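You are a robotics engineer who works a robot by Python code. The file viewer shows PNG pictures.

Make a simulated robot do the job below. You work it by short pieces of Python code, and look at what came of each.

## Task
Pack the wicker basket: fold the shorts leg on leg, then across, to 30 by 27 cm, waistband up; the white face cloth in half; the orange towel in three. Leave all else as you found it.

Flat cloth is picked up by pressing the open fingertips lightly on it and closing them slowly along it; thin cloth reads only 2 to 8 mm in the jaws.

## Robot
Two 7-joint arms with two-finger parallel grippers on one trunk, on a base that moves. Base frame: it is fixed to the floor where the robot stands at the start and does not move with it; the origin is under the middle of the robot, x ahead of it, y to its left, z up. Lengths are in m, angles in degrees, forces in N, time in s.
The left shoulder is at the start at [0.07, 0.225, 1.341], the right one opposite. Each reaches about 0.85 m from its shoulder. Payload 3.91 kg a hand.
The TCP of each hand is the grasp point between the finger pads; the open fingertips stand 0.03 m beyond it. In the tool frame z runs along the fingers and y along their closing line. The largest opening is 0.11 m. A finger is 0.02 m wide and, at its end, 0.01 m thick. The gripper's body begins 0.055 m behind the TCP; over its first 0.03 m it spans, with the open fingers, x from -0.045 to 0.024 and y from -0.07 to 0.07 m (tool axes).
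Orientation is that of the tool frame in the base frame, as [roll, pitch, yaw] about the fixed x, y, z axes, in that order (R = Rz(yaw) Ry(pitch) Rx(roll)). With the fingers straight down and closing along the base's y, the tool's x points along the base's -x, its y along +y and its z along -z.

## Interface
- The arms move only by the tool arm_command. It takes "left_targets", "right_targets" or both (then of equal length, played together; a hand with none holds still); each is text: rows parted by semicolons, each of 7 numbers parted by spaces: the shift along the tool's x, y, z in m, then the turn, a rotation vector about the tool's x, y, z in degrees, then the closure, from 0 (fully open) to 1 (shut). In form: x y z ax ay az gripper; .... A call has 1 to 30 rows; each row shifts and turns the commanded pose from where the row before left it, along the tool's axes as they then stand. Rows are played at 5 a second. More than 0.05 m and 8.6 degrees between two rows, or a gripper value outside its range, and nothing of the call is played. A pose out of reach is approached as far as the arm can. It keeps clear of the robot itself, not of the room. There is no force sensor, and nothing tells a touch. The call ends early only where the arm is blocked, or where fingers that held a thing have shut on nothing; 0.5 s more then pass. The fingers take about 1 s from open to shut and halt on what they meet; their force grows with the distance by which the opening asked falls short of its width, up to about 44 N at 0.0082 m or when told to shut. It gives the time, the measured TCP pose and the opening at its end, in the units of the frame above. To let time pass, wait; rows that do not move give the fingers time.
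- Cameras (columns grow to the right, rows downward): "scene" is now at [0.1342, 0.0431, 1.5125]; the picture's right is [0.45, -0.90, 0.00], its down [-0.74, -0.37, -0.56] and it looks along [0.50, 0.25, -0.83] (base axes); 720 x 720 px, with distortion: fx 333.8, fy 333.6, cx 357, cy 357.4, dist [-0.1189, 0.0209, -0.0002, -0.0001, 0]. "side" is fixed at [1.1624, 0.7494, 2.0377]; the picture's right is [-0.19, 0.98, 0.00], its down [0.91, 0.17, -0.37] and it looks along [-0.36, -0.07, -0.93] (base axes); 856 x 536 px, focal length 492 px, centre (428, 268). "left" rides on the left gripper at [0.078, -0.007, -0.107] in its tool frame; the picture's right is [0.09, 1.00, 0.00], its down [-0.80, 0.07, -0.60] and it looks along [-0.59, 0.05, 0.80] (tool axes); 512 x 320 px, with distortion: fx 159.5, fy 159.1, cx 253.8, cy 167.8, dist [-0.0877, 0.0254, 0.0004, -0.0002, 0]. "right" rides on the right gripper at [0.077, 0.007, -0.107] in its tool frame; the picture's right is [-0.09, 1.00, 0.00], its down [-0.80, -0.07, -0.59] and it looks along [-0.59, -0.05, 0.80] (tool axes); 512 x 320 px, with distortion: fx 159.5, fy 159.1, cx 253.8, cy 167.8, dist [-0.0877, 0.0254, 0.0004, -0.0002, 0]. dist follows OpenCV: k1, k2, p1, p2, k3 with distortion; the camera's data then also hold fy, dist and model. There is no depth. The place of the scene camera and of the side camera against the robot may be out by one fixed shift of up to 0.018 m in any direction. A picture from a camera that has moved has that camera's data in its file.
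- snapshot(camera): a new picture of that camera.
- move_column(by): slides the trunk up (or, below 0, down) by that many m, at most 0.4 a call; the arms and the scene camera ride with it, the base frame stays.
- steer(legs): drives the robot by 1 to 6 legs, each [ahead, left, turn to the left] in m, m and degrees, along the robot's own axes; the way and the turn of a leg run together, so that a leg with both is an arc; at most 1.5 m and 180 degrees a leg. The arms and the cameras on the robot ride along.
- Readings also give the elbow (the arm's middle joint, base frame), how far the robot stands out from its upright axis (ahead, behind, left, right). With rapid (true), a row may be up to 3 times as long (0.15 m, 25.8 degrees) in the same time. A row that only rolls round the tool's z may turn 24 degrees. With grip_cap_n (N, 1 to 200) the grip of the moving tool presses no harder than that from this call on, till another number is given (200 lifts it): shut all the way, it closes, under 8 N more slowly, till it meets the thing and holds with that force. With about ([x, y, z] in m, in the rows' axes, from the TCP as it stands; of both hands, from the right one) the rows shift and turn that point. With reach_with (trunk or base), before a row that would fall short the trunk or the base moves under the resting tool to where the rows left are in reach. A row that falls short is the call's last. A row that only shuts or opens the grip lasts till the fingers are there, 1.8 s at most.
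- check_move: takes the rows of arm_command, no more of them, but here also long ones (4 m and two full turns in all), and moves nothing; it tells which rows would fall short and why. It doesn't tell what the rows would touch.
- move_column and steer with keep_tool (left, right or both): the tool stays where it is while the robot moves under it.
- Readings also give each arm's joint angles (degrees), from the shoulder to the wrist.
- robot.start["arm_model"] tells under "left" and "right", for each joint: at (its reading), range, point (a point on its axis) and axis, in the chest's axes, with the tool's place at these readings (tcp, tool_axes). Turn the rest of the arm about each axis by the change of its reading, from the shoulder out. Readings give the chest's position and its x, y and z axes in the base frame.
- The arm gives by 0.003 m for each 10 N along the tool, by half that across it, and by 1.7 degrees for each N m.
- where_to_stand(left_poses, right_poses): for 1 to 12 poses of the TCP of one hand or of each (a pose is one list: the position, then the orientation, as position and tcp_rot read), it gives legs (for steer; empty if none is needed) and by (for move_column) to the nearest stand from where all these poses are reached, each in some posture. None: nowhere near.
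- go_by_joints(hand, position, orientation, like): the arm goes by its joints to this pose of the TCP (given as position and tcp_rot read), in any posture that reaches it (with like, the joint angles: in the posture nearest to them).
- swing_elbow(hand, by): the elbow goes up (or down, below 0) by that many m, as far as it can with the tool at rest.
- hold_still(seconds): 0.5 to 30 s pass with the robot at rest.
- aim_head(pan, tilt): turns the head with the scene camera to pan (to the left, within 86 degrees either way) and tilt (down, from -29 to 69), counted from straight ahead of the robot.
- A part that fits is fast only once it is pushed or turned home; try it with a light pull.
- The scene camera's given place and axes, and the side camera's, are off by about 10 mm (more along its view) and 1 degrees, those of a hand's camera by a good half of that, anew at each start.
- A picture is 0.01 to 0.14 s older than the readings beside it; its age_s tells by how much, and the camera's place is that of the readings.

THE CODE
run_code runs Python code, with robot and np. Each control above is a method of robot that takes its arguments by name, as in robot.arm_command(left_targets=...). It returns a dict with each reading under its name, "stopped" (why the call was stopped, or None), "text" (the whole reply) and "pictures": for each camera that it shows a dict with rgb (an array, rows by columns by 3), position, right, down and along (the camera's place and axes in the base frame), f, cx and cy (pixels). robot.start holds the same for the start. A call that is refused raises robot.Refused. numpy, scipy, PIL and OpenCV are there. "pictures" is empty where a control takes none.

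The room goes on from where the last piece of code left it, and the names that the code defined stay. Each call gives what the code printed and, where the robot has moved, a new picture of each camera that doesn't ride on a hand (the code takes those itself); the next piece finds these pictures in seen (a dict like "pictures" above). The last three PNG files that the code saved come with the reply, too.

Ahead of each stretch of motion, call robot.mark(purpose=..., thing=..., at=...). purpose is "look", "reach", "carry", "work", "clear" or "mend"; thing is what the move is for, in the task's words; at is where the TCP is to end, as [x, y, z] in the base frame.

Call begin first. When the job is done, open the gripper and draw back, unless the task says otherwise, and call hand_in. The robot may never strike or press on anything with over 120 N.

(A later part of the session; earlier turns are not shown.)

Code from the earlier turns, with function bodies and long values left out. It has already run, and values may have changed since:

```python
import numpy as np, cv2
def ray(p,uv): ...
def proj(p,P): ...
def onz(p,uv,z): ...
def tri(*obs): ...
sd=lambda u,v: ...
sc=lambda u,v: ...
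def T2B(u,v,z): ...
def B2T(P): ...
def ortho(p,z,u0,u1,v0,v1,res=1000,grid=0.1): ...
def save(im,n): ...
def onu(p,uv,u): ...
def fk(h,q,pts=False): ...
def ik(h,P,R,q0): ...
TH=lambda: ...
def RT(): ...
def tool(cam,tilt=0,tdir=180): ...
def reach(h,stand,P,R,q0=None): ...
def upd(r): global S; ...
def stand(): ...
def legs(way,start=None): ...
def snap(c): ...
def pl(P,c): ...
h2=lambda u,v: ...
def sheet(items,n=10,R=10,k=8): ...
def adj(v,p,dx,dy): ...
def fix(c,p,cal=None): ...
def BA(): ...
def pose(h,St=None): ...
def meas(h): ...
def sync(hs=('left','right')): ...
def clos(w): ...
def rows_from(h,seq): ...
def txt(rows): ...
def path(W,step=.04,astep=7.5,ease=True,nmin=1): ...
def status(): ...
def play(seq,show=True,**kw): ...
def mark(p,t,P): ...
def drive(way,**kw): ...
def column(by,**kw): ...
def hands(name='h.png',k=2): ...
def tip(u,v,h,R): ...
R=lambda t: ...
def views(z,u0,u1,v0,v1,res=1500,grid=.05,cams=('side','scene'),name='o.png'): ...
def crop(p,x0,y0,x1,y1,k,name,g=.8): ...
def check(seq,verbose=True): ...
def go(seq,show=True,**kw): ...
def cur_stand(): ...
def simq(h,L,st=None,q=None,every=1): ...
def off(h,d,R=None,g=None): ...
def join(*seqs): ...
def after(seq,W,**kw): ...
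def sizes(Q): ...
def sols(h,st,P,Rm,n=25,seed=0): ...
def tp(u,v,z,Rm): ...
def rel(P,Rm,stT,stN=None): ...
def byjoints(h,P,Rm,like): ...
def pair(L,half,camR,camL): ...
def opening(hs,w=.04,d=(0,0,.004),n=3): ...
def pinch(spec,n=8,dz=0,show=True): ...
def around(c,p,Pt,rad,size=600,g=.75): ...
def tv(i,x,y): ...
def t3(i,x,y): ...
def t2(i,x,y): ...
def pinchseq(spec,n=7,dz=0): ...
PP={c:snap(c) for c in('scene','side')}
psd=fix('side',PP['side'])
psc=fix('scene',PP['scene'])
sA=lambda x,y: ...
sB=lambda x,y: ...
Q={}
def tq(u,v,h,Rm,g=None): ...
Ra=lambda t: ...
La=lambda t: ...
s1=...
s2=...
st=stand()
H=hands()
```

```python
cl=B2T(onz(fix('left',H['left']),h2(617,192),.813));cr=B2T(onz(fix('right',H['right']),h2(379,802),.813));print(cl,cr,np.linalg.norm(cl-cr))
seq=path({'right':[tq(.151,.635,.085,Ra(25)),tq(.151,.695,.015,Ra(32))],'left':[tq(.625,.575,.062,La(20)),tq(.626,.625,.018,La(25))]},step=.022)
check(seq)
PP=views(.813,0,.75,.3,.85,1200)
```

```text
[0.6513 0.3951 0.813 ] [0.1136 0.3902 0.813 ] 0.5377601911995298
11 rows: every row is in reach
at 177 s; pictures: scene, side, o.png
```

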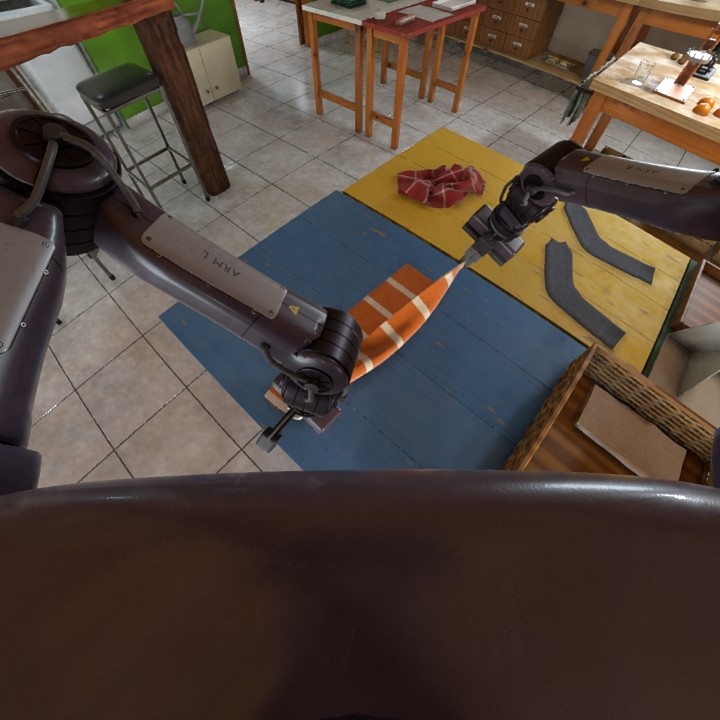

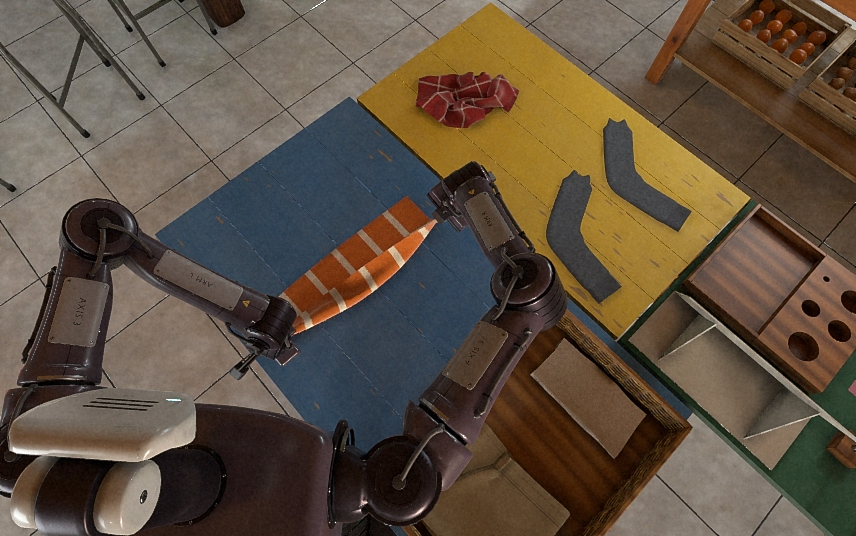

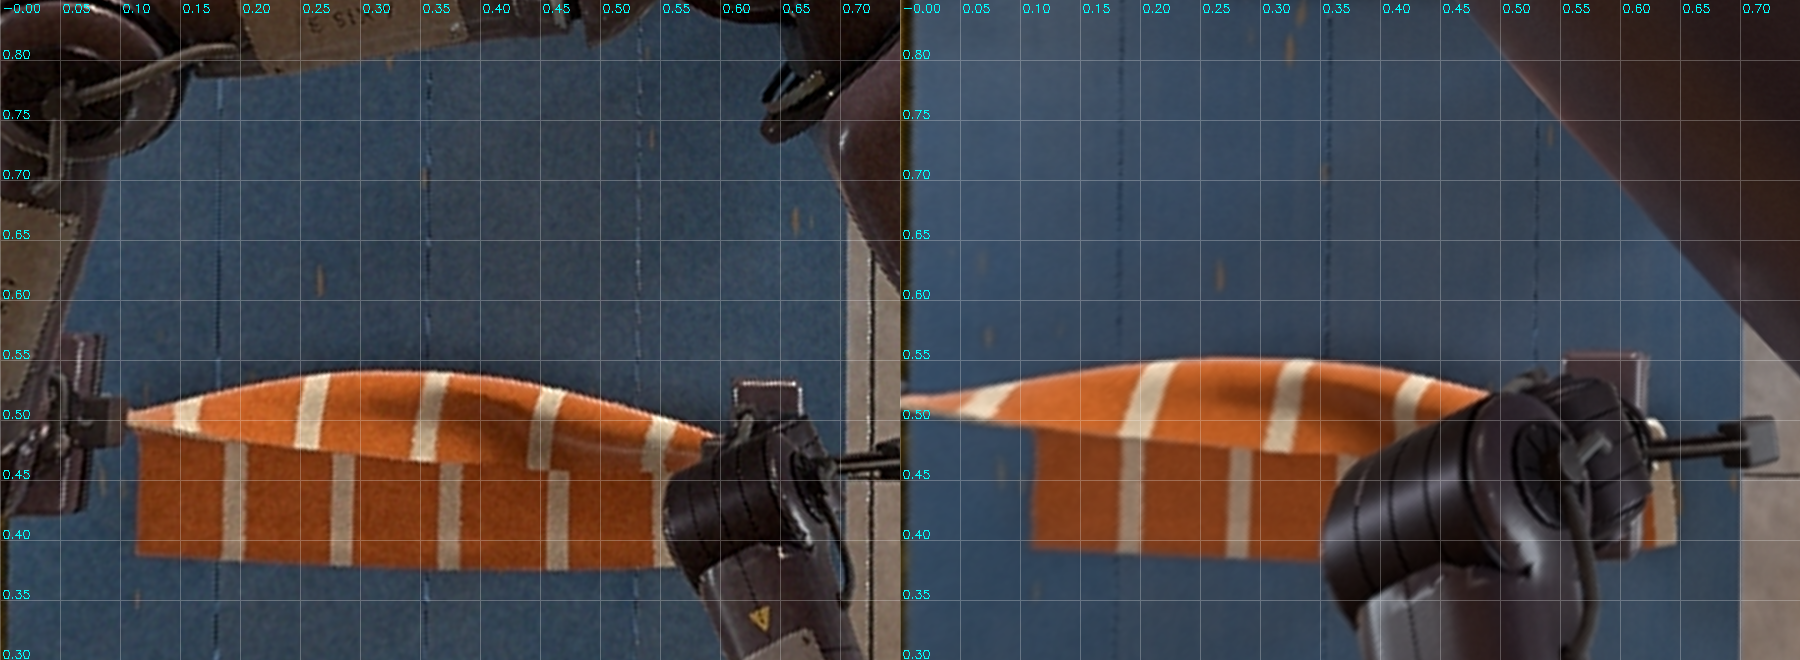

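```python
seq=path({'right':[tq(.143,.635,.085,Ra(27)),tq(.139,.692,.014,Ra(36))],'left':[tq(.630,.575,.062,La(21)),tq(.633,.628,.016,La(27))]},step=.022)
mark('work','orange towel',seq['right'][-1][0])
go(seq);H=hands()
PP=views(.813,0,.75,.3,.85,1200)
```

```text
11 rows: left hand would fall short: row 11 (row 11: the arm would meet the robot's body; short by 0.006 m and 0.0 degrees; another posture of the arm reaches the last pose; with reach_with the robot looks for a place from which the rows are in reach)
Traceback (most recent call last):
  File "code69", line 4, in <module>
    go(seq);H=hands()
    ~~^^^^^
  File "code25", line 8, in go
    if not check(seq,False): raise RuntimeError('not in reach; nothing moved')
                             ^^^^^^^^^^^^^^^^^^^^^^^^^^^^^^^^^^^^^^^^^^^^^^^^^
RuntimeError: not in reach; nothing moved
at 177 s; pictures: scene, side
```

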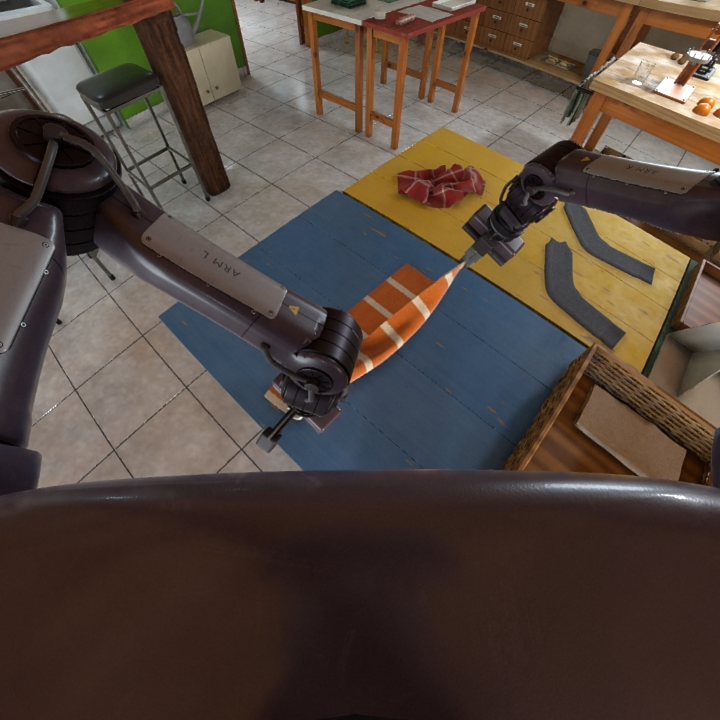

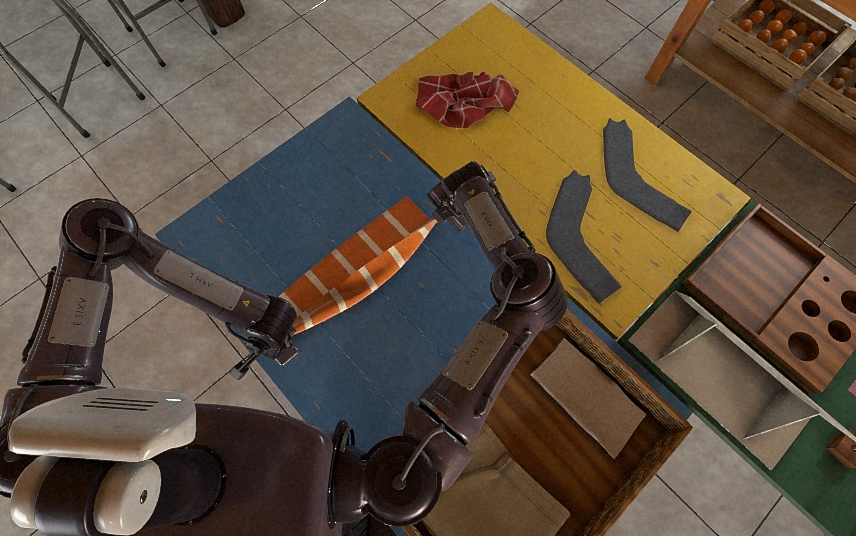

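```python
for t,td in((15,270),(20,240),(25,225),(25,250),(18,300),(8,270)):
    Lb=tool(-3,t,td)
    s1=path({'right':[tq(.143,.635,.085,Ra(27)),tq(.139,.692,.014,Ra(36))],'left':[tq(.630,.575,.062,Lb),tq(.633,.626,.016,Lb)]},step=.022)
    s2=after(s1,{'right':[tq(.139,.72,.04,Ra(36)),tq(.16,.73,.09,Ra(25))],'left':[tq(.633,.66,.028,Lb),tq(.633,.675,.05,Lb)]},step=.022)
    print(t,td,len(s1['left']));check(s2)
```

```text
15 270 11
17 rows: every row is in reach
20 240 11
17 rows: every row is in reach
25 225 11
17 rows: every row is in reach
25 250 11
17 rows: left hand would fall short: row 13, 14, 15, 16 (row 13: joint 5, 7 at its end (1 is at the shoulder); short by 0.007 m and 0.0 degrees; another posture of the arm reaches the last pose; with reach_with the robot looks for a place from which the rows are in reach)
18 300 11
17 rows: every row is in reach
8 270 11
17 rows: every row is in reach
at 177 s; pictures: scene, side
```

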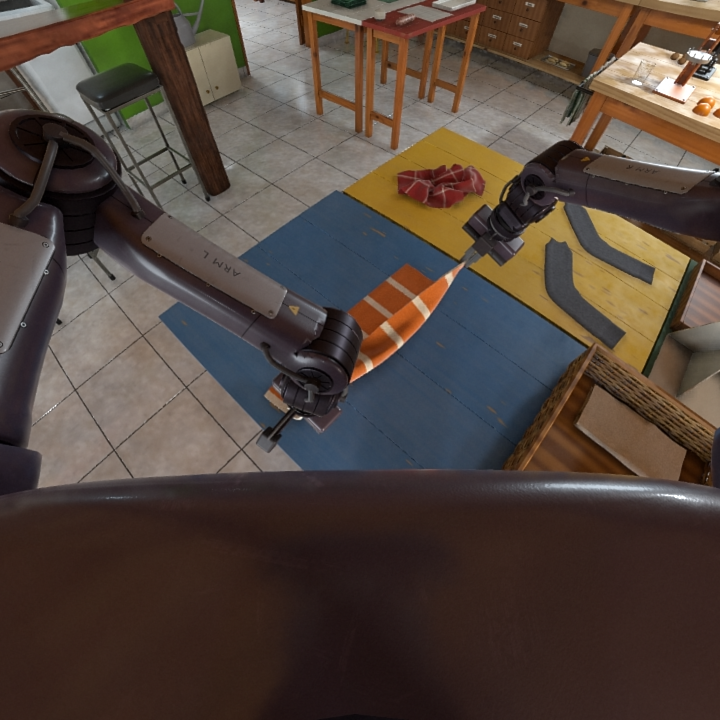

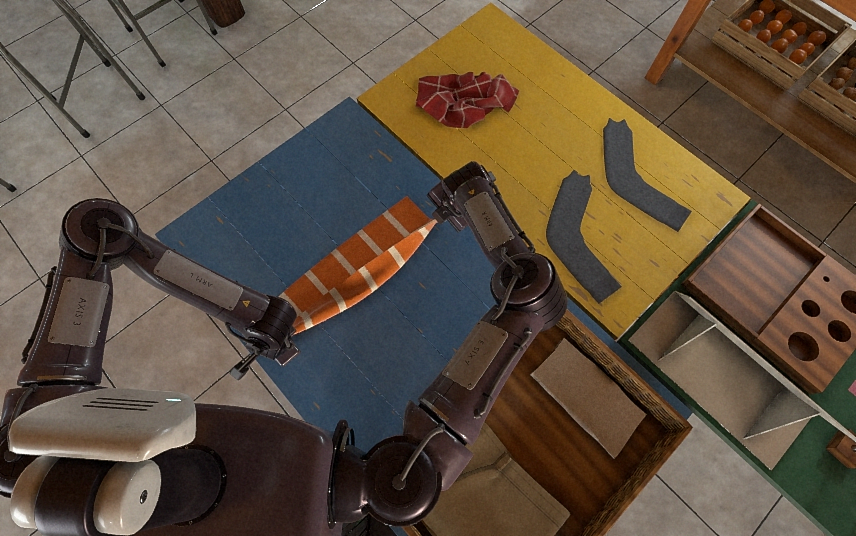

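```python
Lb=tool(-3,15,270)
s1=path({'right':[tq(.143,.635,.085,Ra(27)),tq(.139,.692,.014,Ra(36))],'left':[tq(.630,.575,.062,Lb),tq(.633,.626,.016,Lb)]},step=.022)
go(s1);H=hands()
PP=views(.813,0,.75,.3,.85,1200)
```

```text
["left joints allow a turn about the tool's z of: [100.0, -20.0]", "right joints allow a turn about the tool's z of: [360.0, -170.0]"]
left T [0.6327 0.6311 0.8445] err mm [-0.3 -0.3 -0.8] ang 0.2 w 0.0048 elb [0.67 0.45 1.25] q [  70.   -6. -129.   99.  -72.  -32.  156.]
right T [0.139  0.7033 0.8404] err mm [ 0.  -1.   0.4] ang 0.4 w 0.0028 elb [0.31 0.98 1.27] q [  66.   52. -120.   60.   -6.   25.  -21.]
stand [   0.7997    0.8133 -137.25  ] chest z 1.3602 t 179.9
at 180 s; pictures: scene, side, h.png, o.png
```

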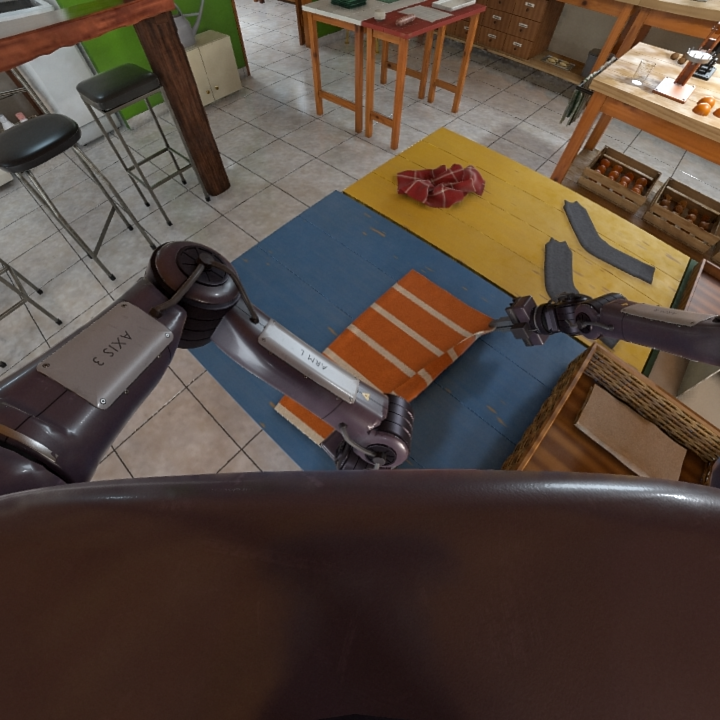

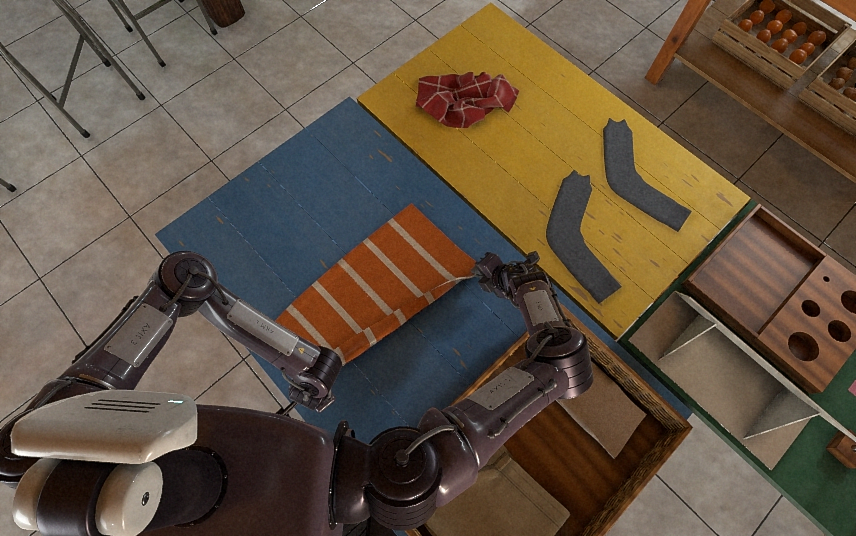

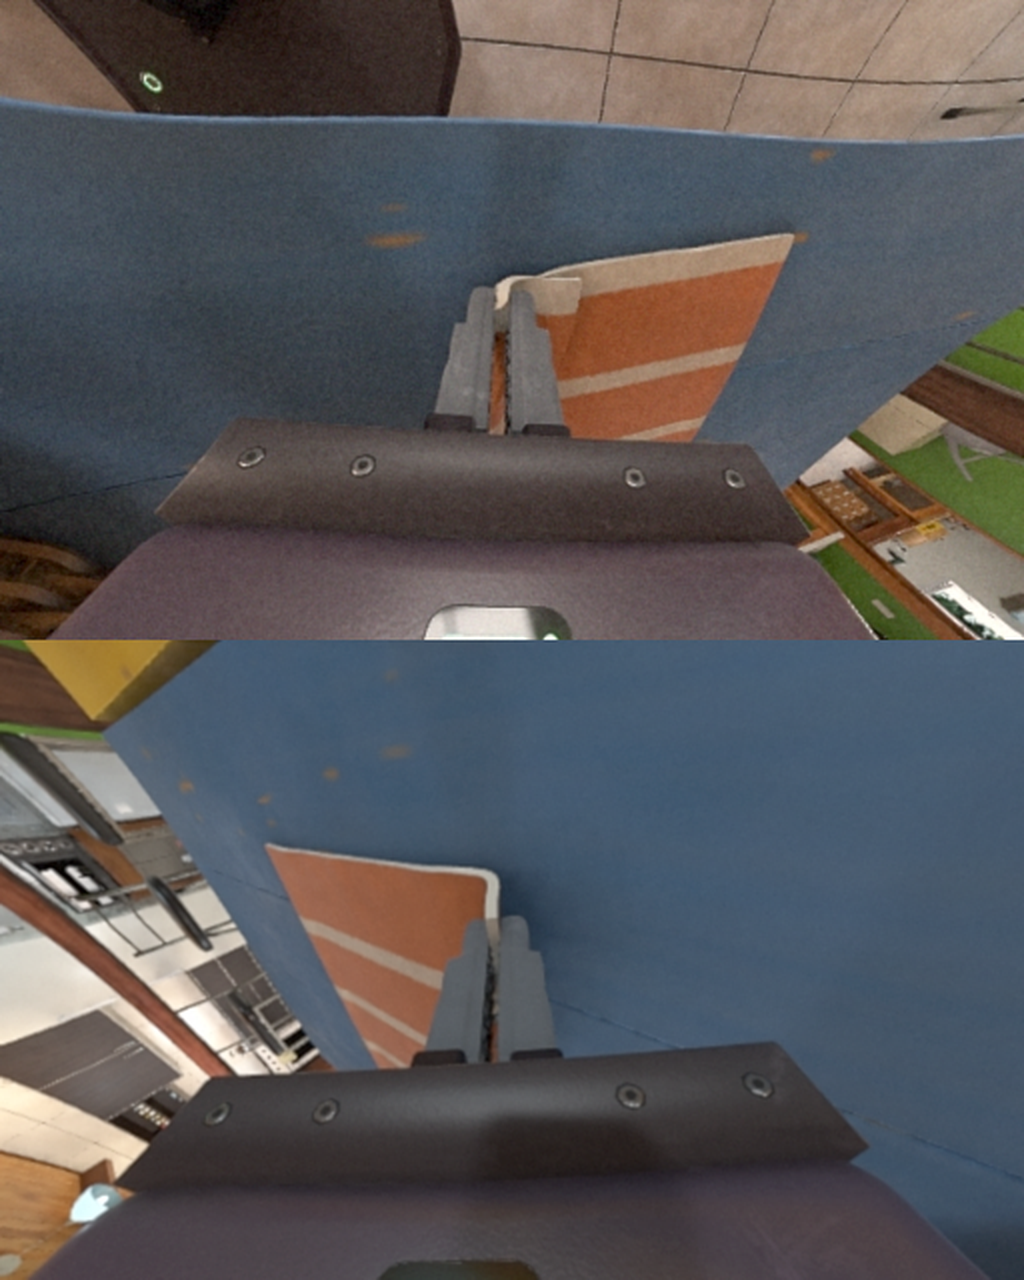

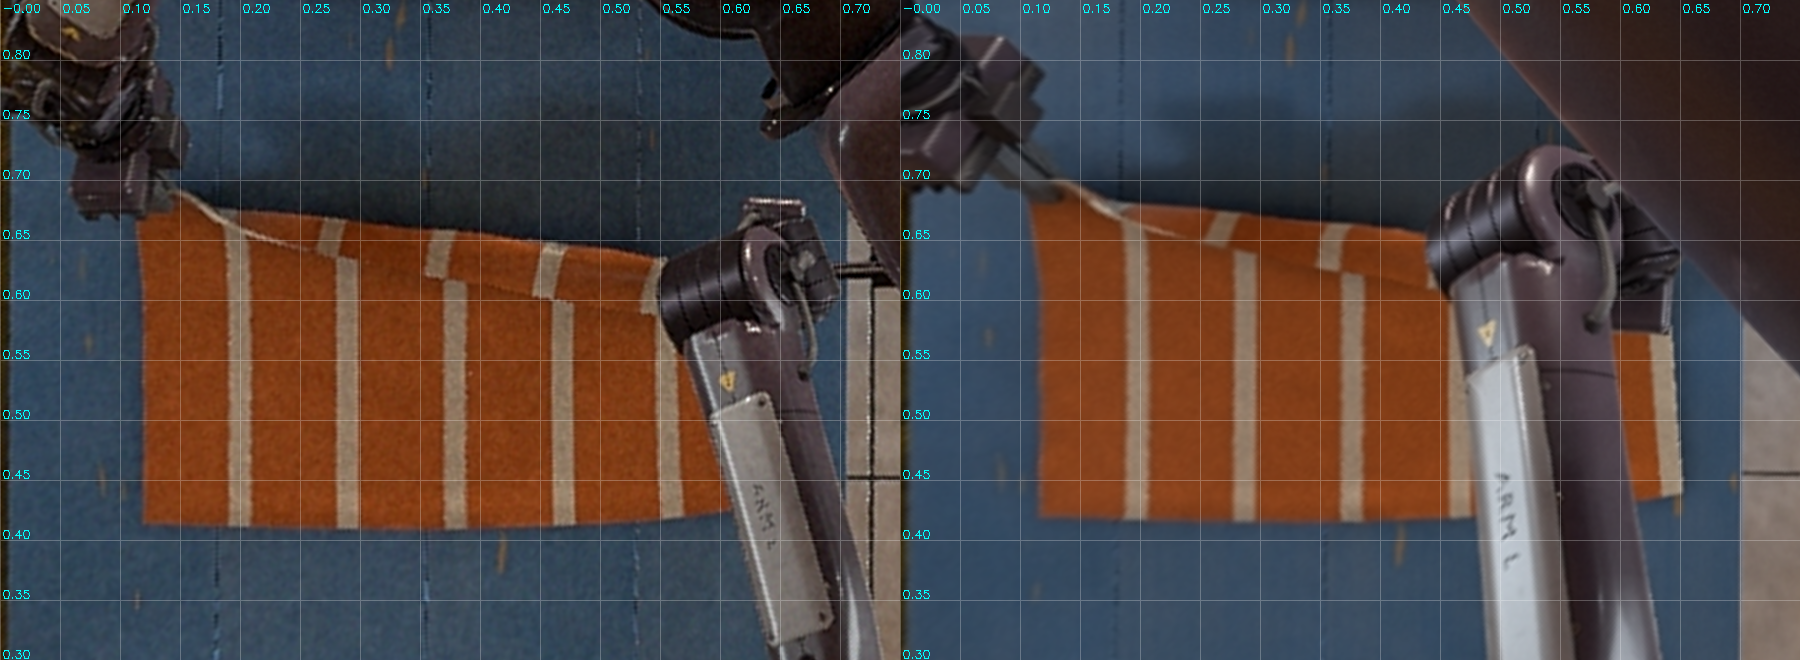

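```python
s1=opening(('left','right'),.034,(0,.008,.004))
s2=after(s1,{'right':[tq(.139,.725,.04,Ra(36)),tq(.17,.72,.10,Ra(20))],'left':[tq(.633,.662,.026,Lb),tq(.63,.672,.08,tool(-10,10,270))]},step=.022)
mark('clear','orange towel',s2['right'][-1][0])
go(s2);H=hands()
PP=views(.813,0,.75,.3,.85,1200)
```

```text
["left joints allow a turn about the tool's z of: [120.0, -10.0]", "right joints allow a turn about the tool's z of: [210.0, -160.0]"]
left T [0.6298 0.6759 0.9091] err mm [-0.2  0.2 -0.6] ang 0.3 w 0.0344 elb [0.65 0.46 1.28] q [  75.   -9. -121.  108.  -77.  -25.  158.]
right T [0.17   0.7269 0.9289] err mm [-0.  -0.3  0.2] ang 0.4 w 0.034 elb [0.31 1.01 1.34] q [  88.   62. -124.   84.  -36.   10.  -22.]
stand [   0.7997    0.8133 -137.25  ] chest z 1.3612 t 182.6
at 183 s; pictures: scene, side, h.png, o.png
```

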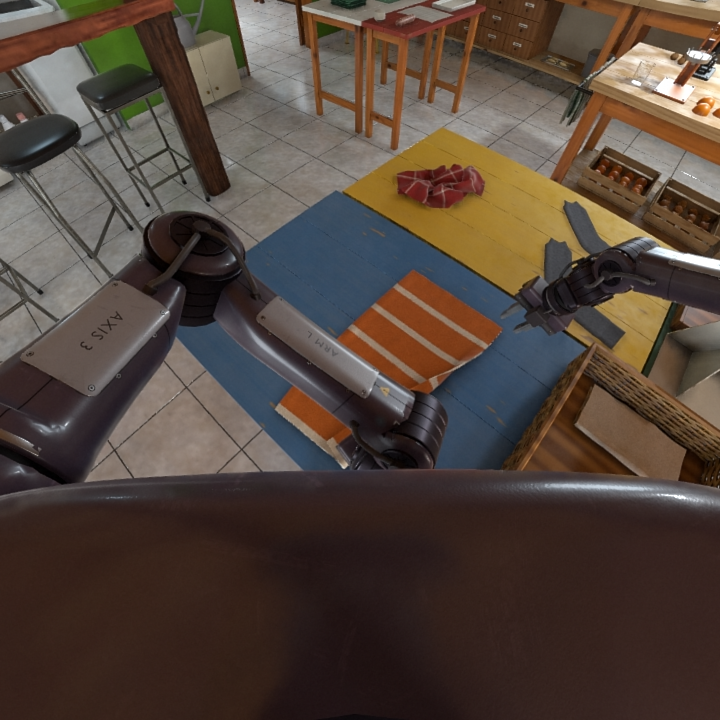

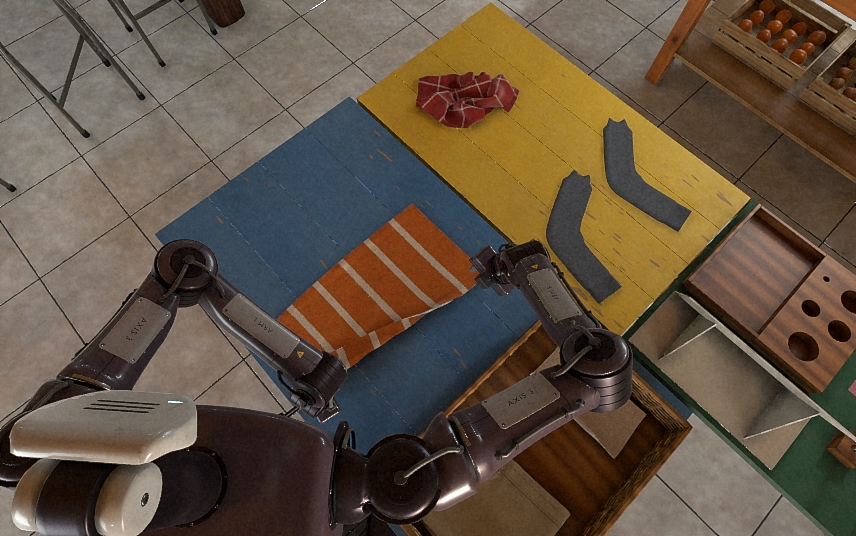

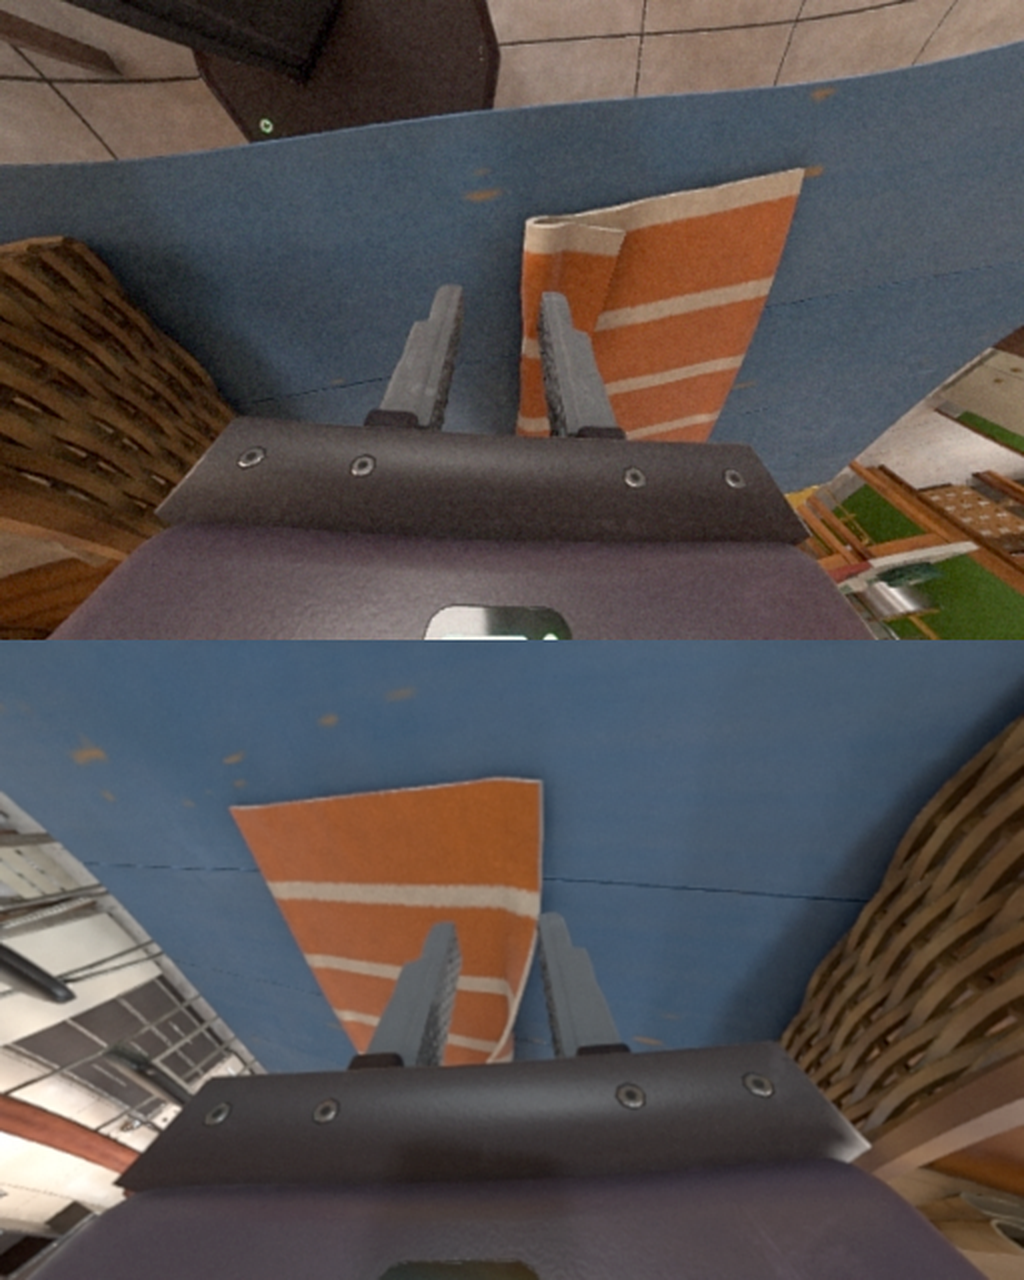

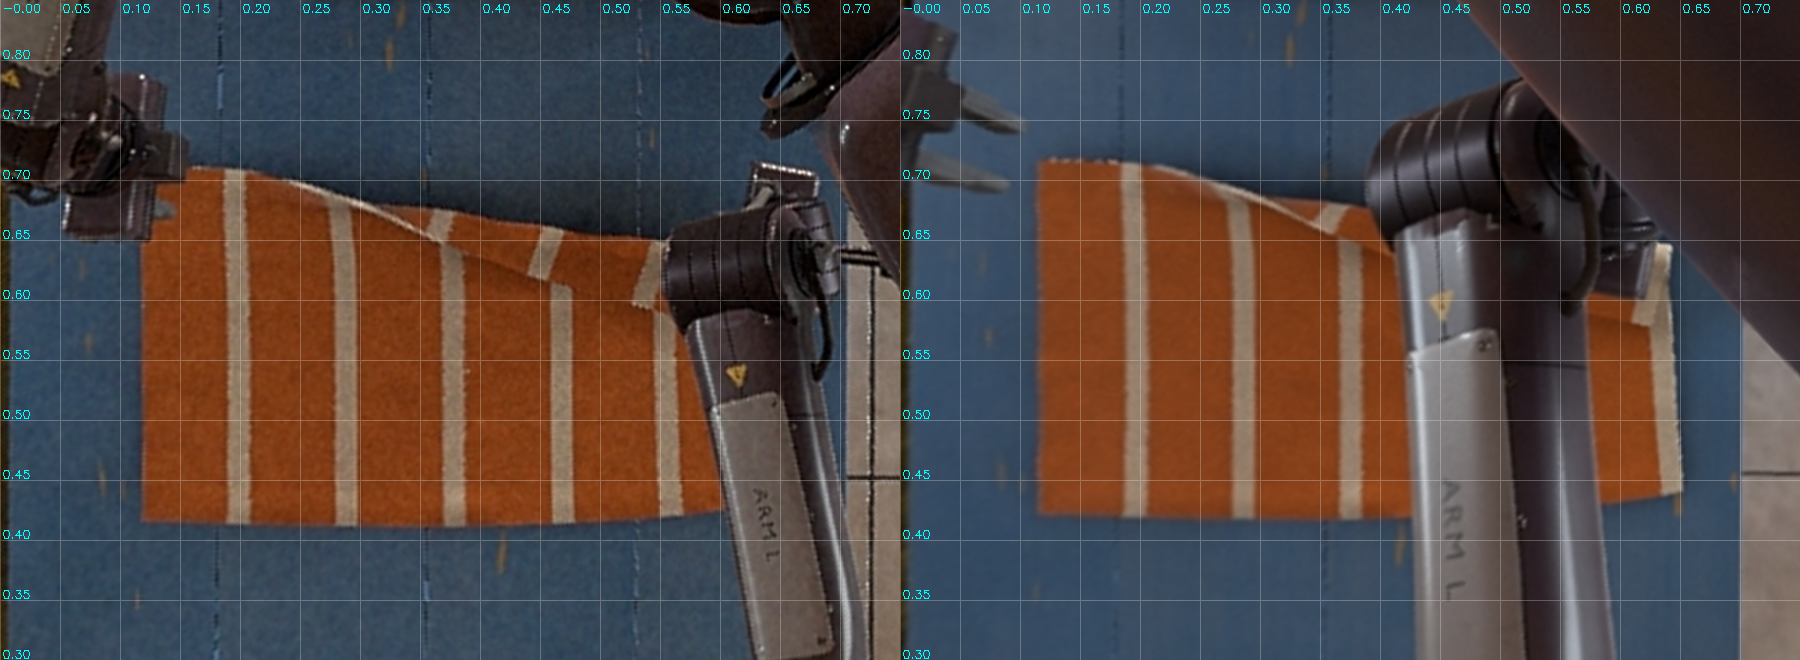

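```python
stF=(.90,.56,180,1.3612)
mark('reach','orange towel',(.62,.565,.84))
g=clos(.05)
W={}
for h,P_,c in(('right',(.575,.66,.975),90),('left',(.61,.45,.96),-90)):
    P,Rm=rel(P_,tool(c),stF);print(h,P);W[h]=[(P,Rm,g)]
go(path(W))
drive([stF[:3]]);column(-.065);status()
H=hands();PP=views(.813,0,.75,.3,.85,1200)
```

```text
right [0.4932 0.6661 0.975 ]
left [0.6614 0.5357 0.96  ]
["left joints allow a turn about the tool's z of: [270.0, -80.0]", "right joints allow a turn about the tool's z of: [90.0, -270.0]"]
left T [0.661  0.5354 0.9593] err mm [-0.4 -0.3 -0.7] ang 0.3 w 0.0504 elb [0.79 0.33 1.37] q [  95.   28. -128.  127.  -58.  -16.   93.]
right T [0.4931 0.6661 0.9741] err mm [-0.   0.  -0.9] ang 0.2 w 0.0508 elb [0.31 0.86 1.33] q [  84.   33. -110.  121.  -72.  -16.   86.]
stand [   0.7997    0.8133 -137.25  ] chest z 1.3599 t 186.0
drive [  0.9041   0.5608 180.35  ] []
left T [0.6097 0.449  0.8954] err mm [0. 0. 0.] ang 0.0 w 0.0504 elb [0.56 0.21 1.31] q [  95.   28. -128.  127.  -58.  -16.   93.]
right T [0.5752 0.6591 0.9097] err mm [0. 0. 0.] ang 0.0 w 0.0508 elb [0.57 0.93 1.26] q [  84.   33. -110.  121.  -72.  -16.   86.]
stand [  0.9041   0.5608 180.35  ] chest z 1.2957 t 189.6
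at 190 s; pictures: scene, side, h.png, o.png
```

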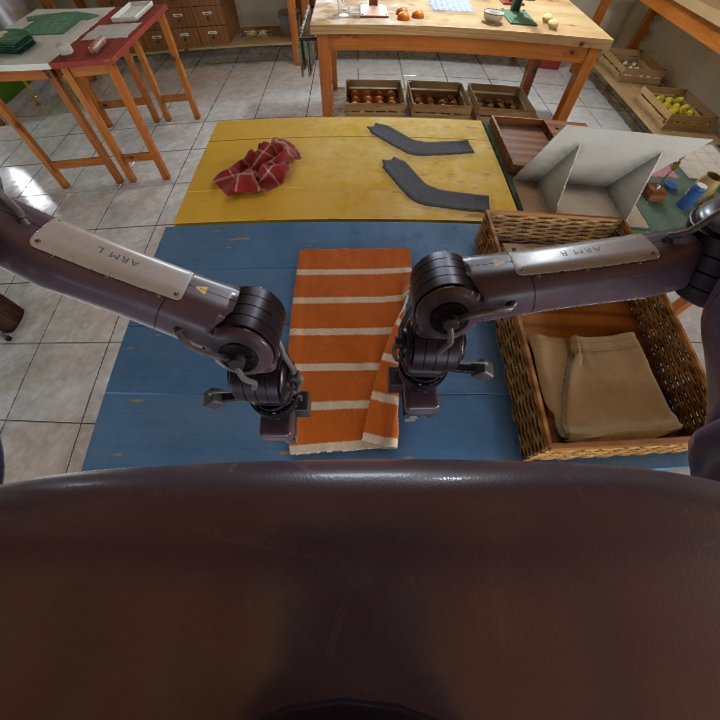

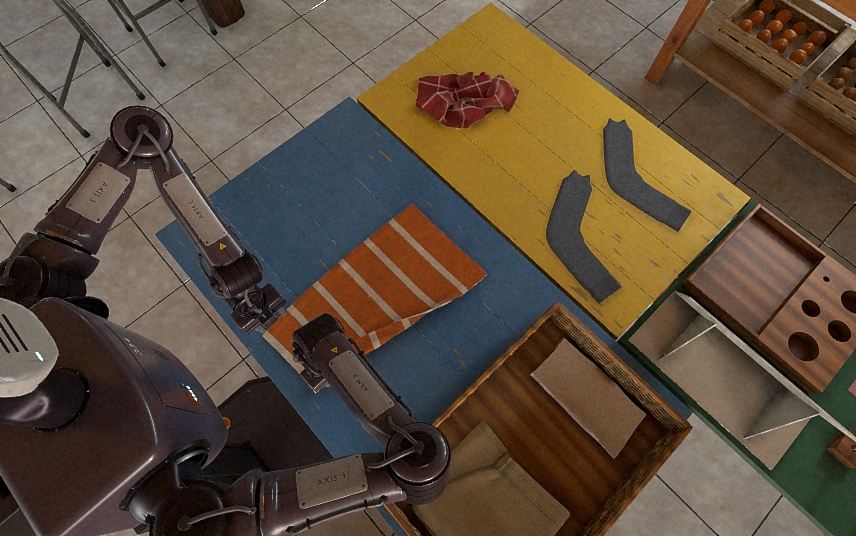

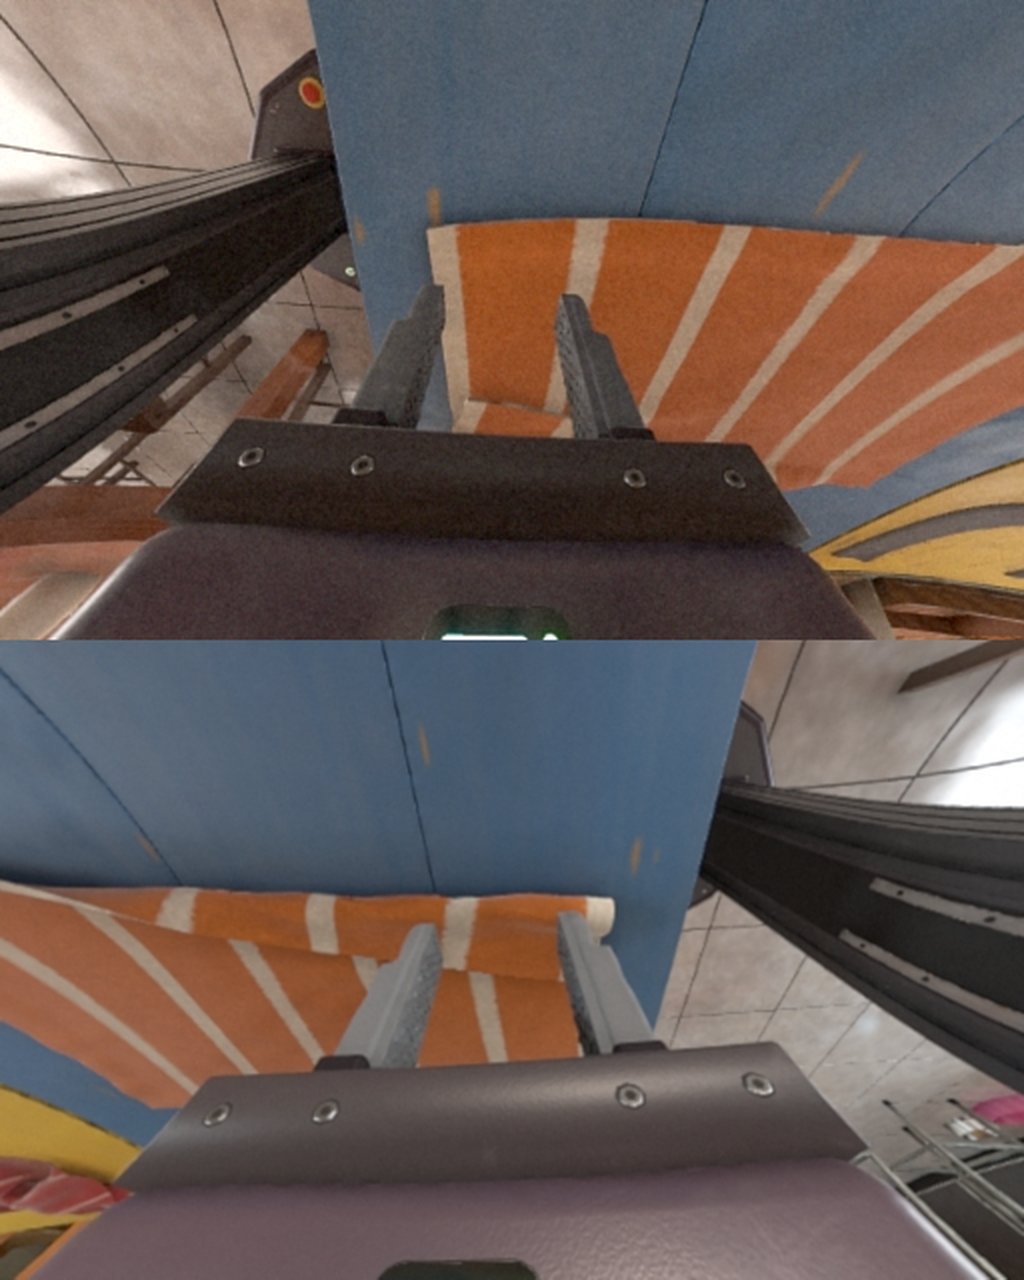

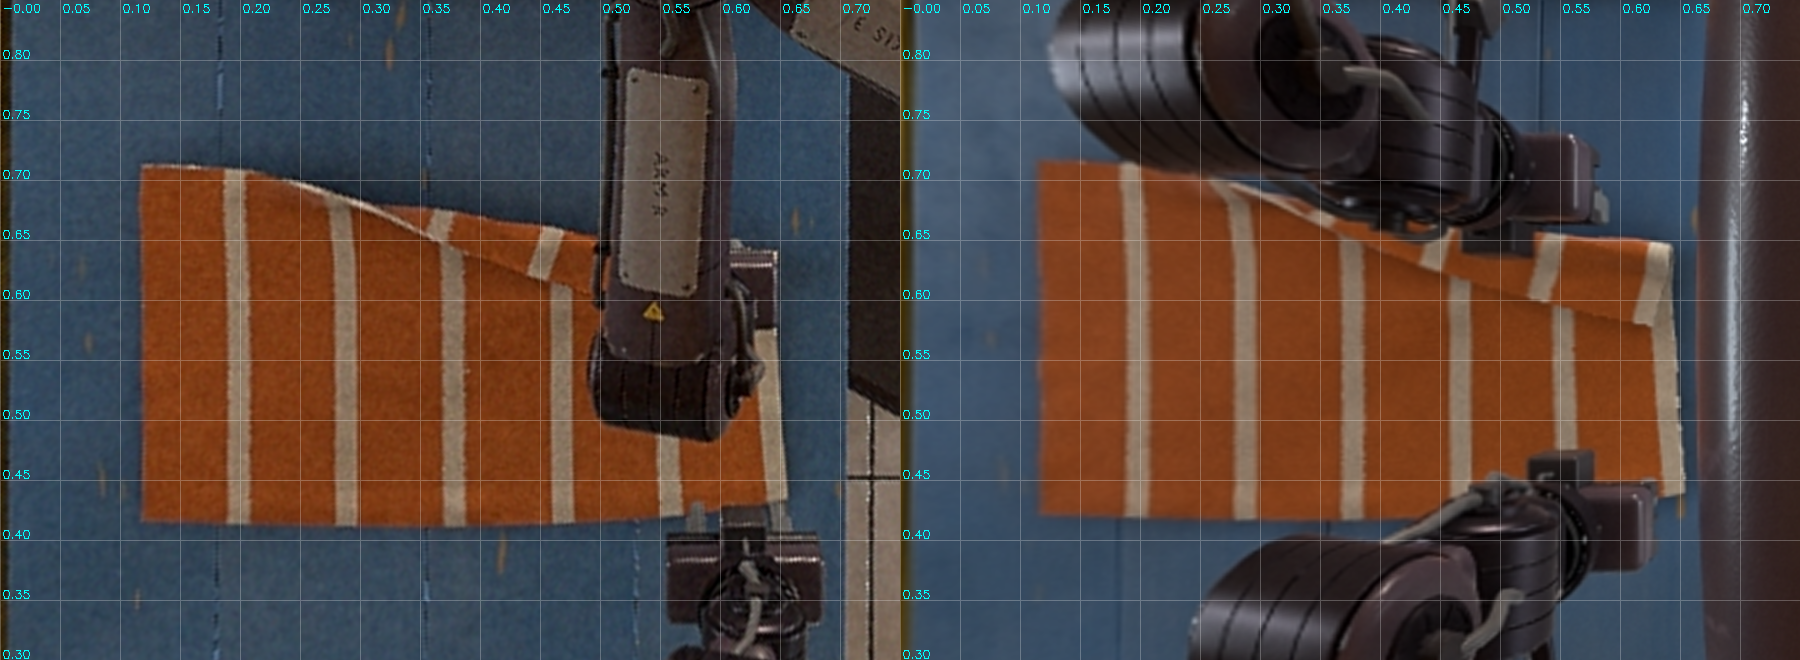

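```python
print(status())
hands()
views(0.811,0.05,0.75,0.3,0.85,0.001)
```

```text
left T [0.6097 0.449  0.8954] err mm [0. 0. 0.] ang 0.0 w 0.0504 elb [0.56 0.21 1.31] q [  95.   28. -128.  127.  -58.  -16.   93.]
right T [0.5752 0.6591 0.9097] err mm [0. 0. 0.] ang 0.0 w 0.0508 elb [0.57 0.93 1.26] q [  84.   33. -110.  121.  -72.  -16.   86.]
stand [  0.9041   0.5608 180.35  ] chest z 1.2957 t 189.6
None
at 190 s; pictures: h.png
```

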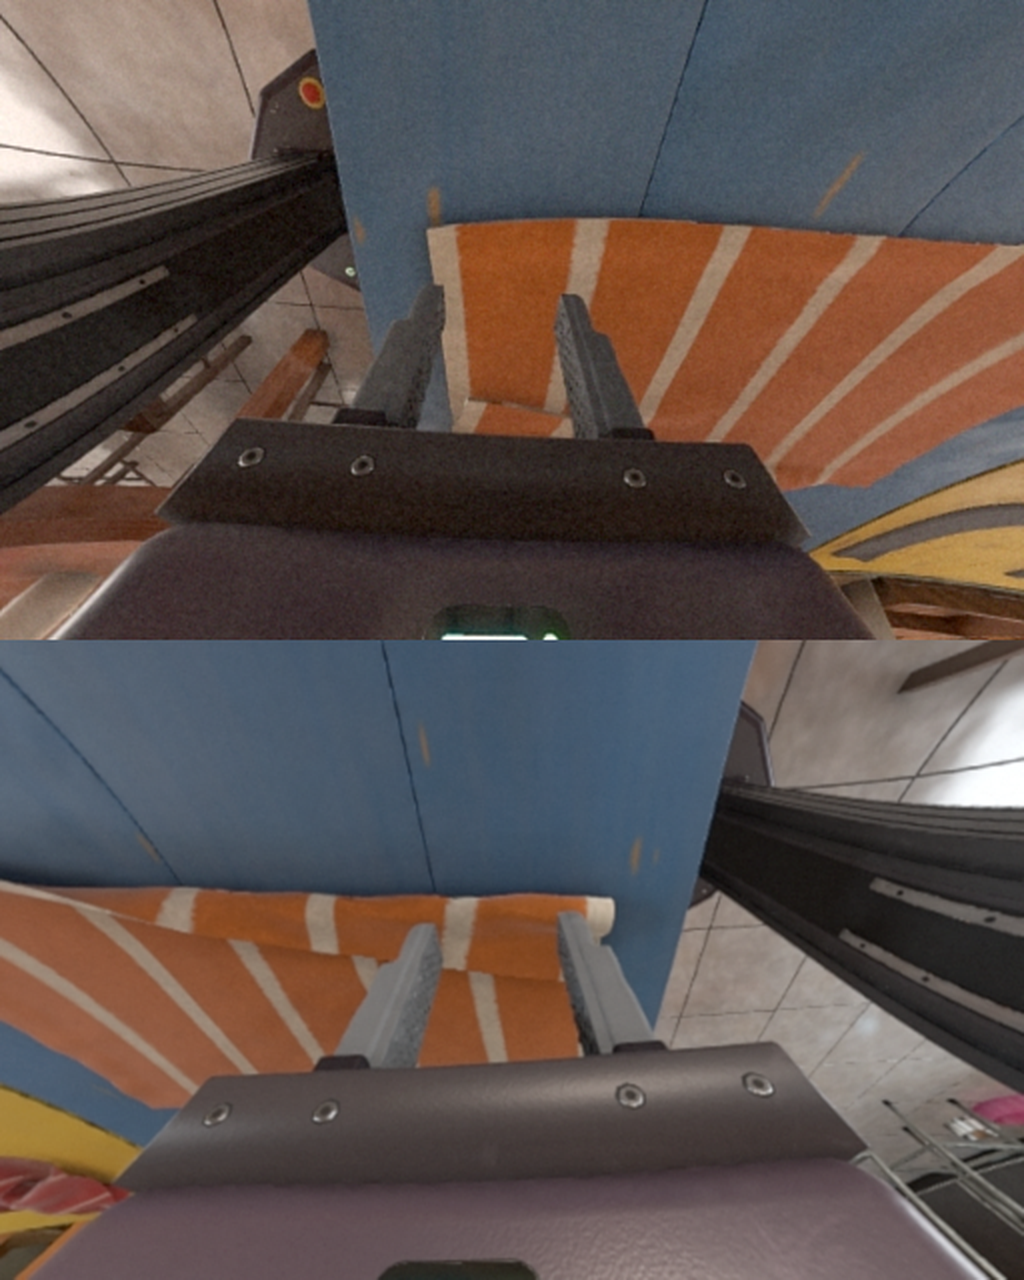

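```python
PP=views(0.812,0.05,0.75,0.3,0.85,1200)
save(PP['side']['rgb'],'s.png')
save(PP['scene']['rgb'],'c.png')
```

```text
at 190 s; pictures: o.png, s.png, c.png
```

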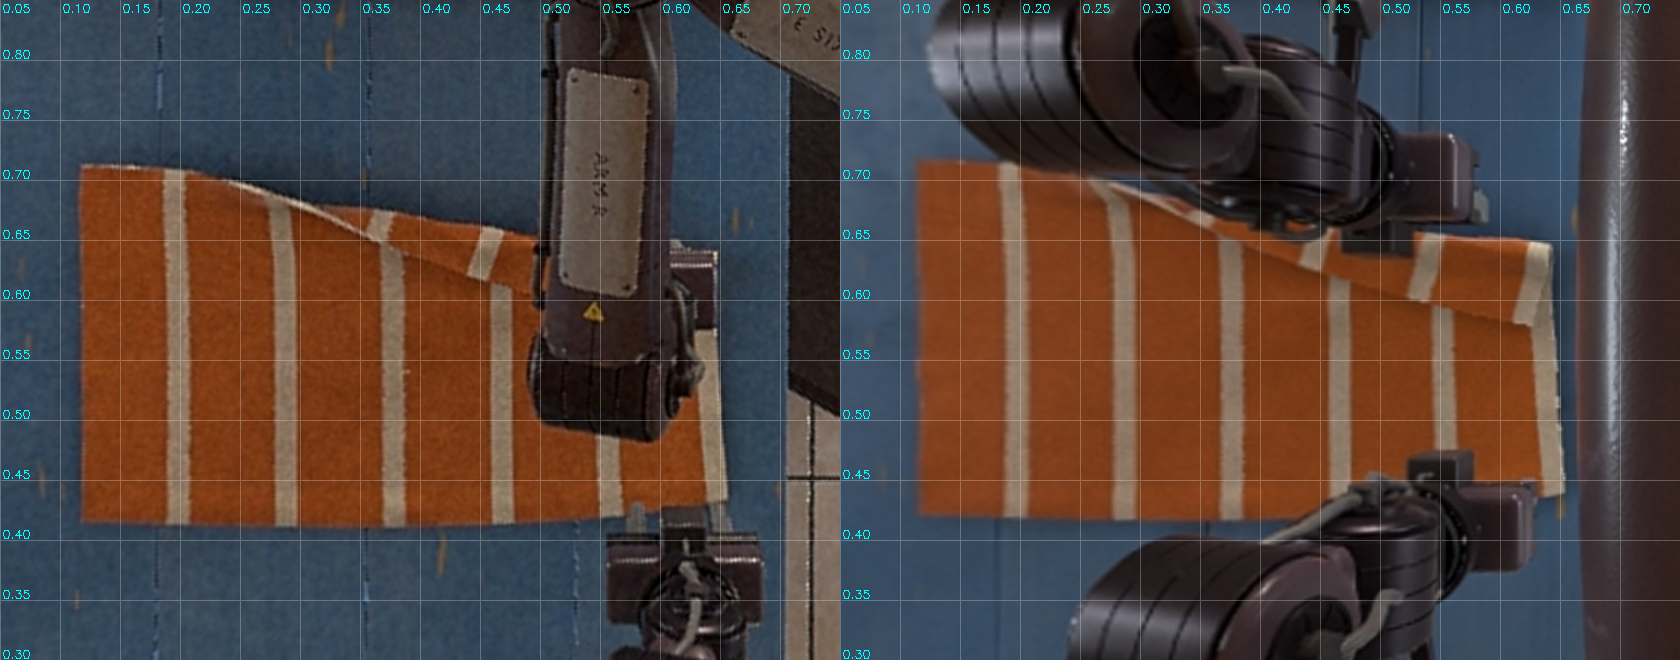

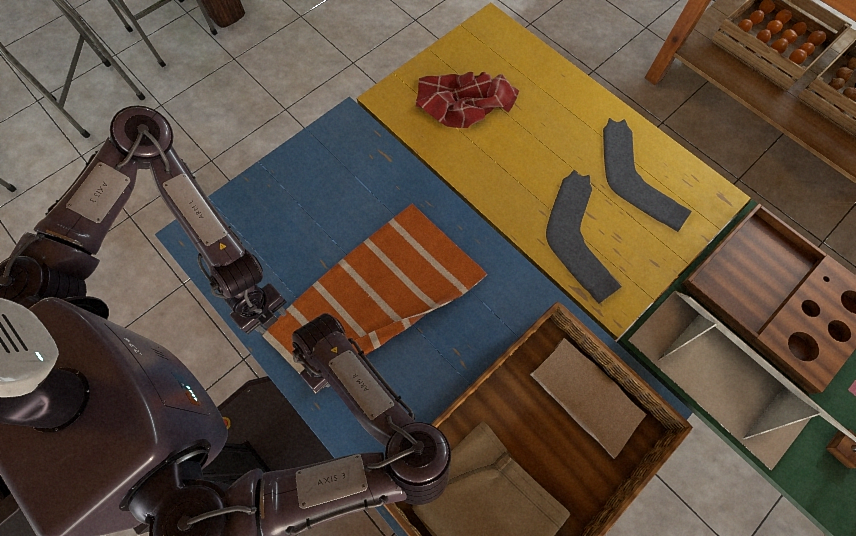

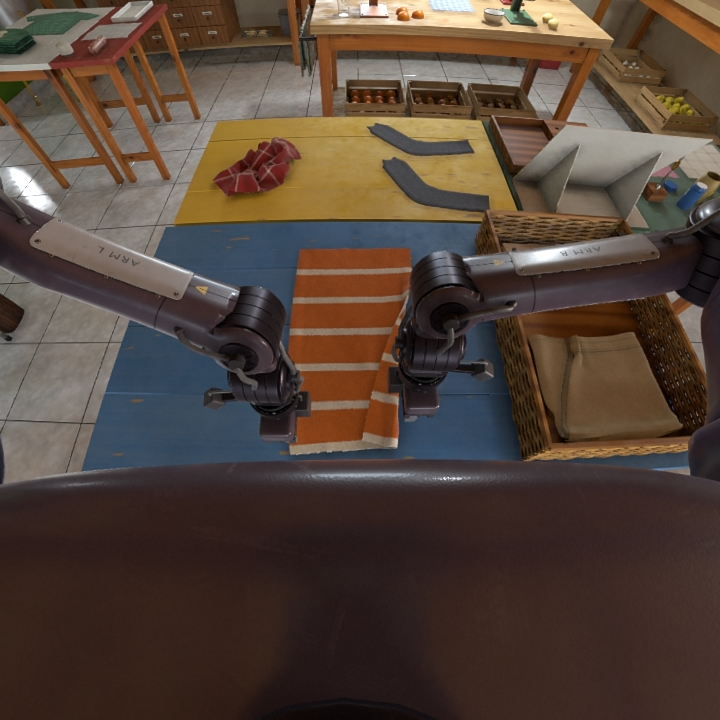

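```python
g5=clos(.05)
for tl,tr in [(0,0),(10,0),(15,0),(15,8)]:
    RL=tool(-90,tl,90);RR=tool(90,tr,270)
    s=path({'left':[tq(.630,.455,.03,RL,g5),tq(.630,.455,.0,RL,g5)],
            'right':[tq(.622,.566,.04,RR,g5),tq(.622,.566,.004,RR,g5)]},step=.025)
    print(tl,tr);check(s)
```

```text
0 0
8 rows: every row is in reach
10 0
8 rows: every row is in reach
15 0
8 rows: every row is in reach
15 8
8 rows: every row is in reach
at 190 s; pictures: scene, side
```

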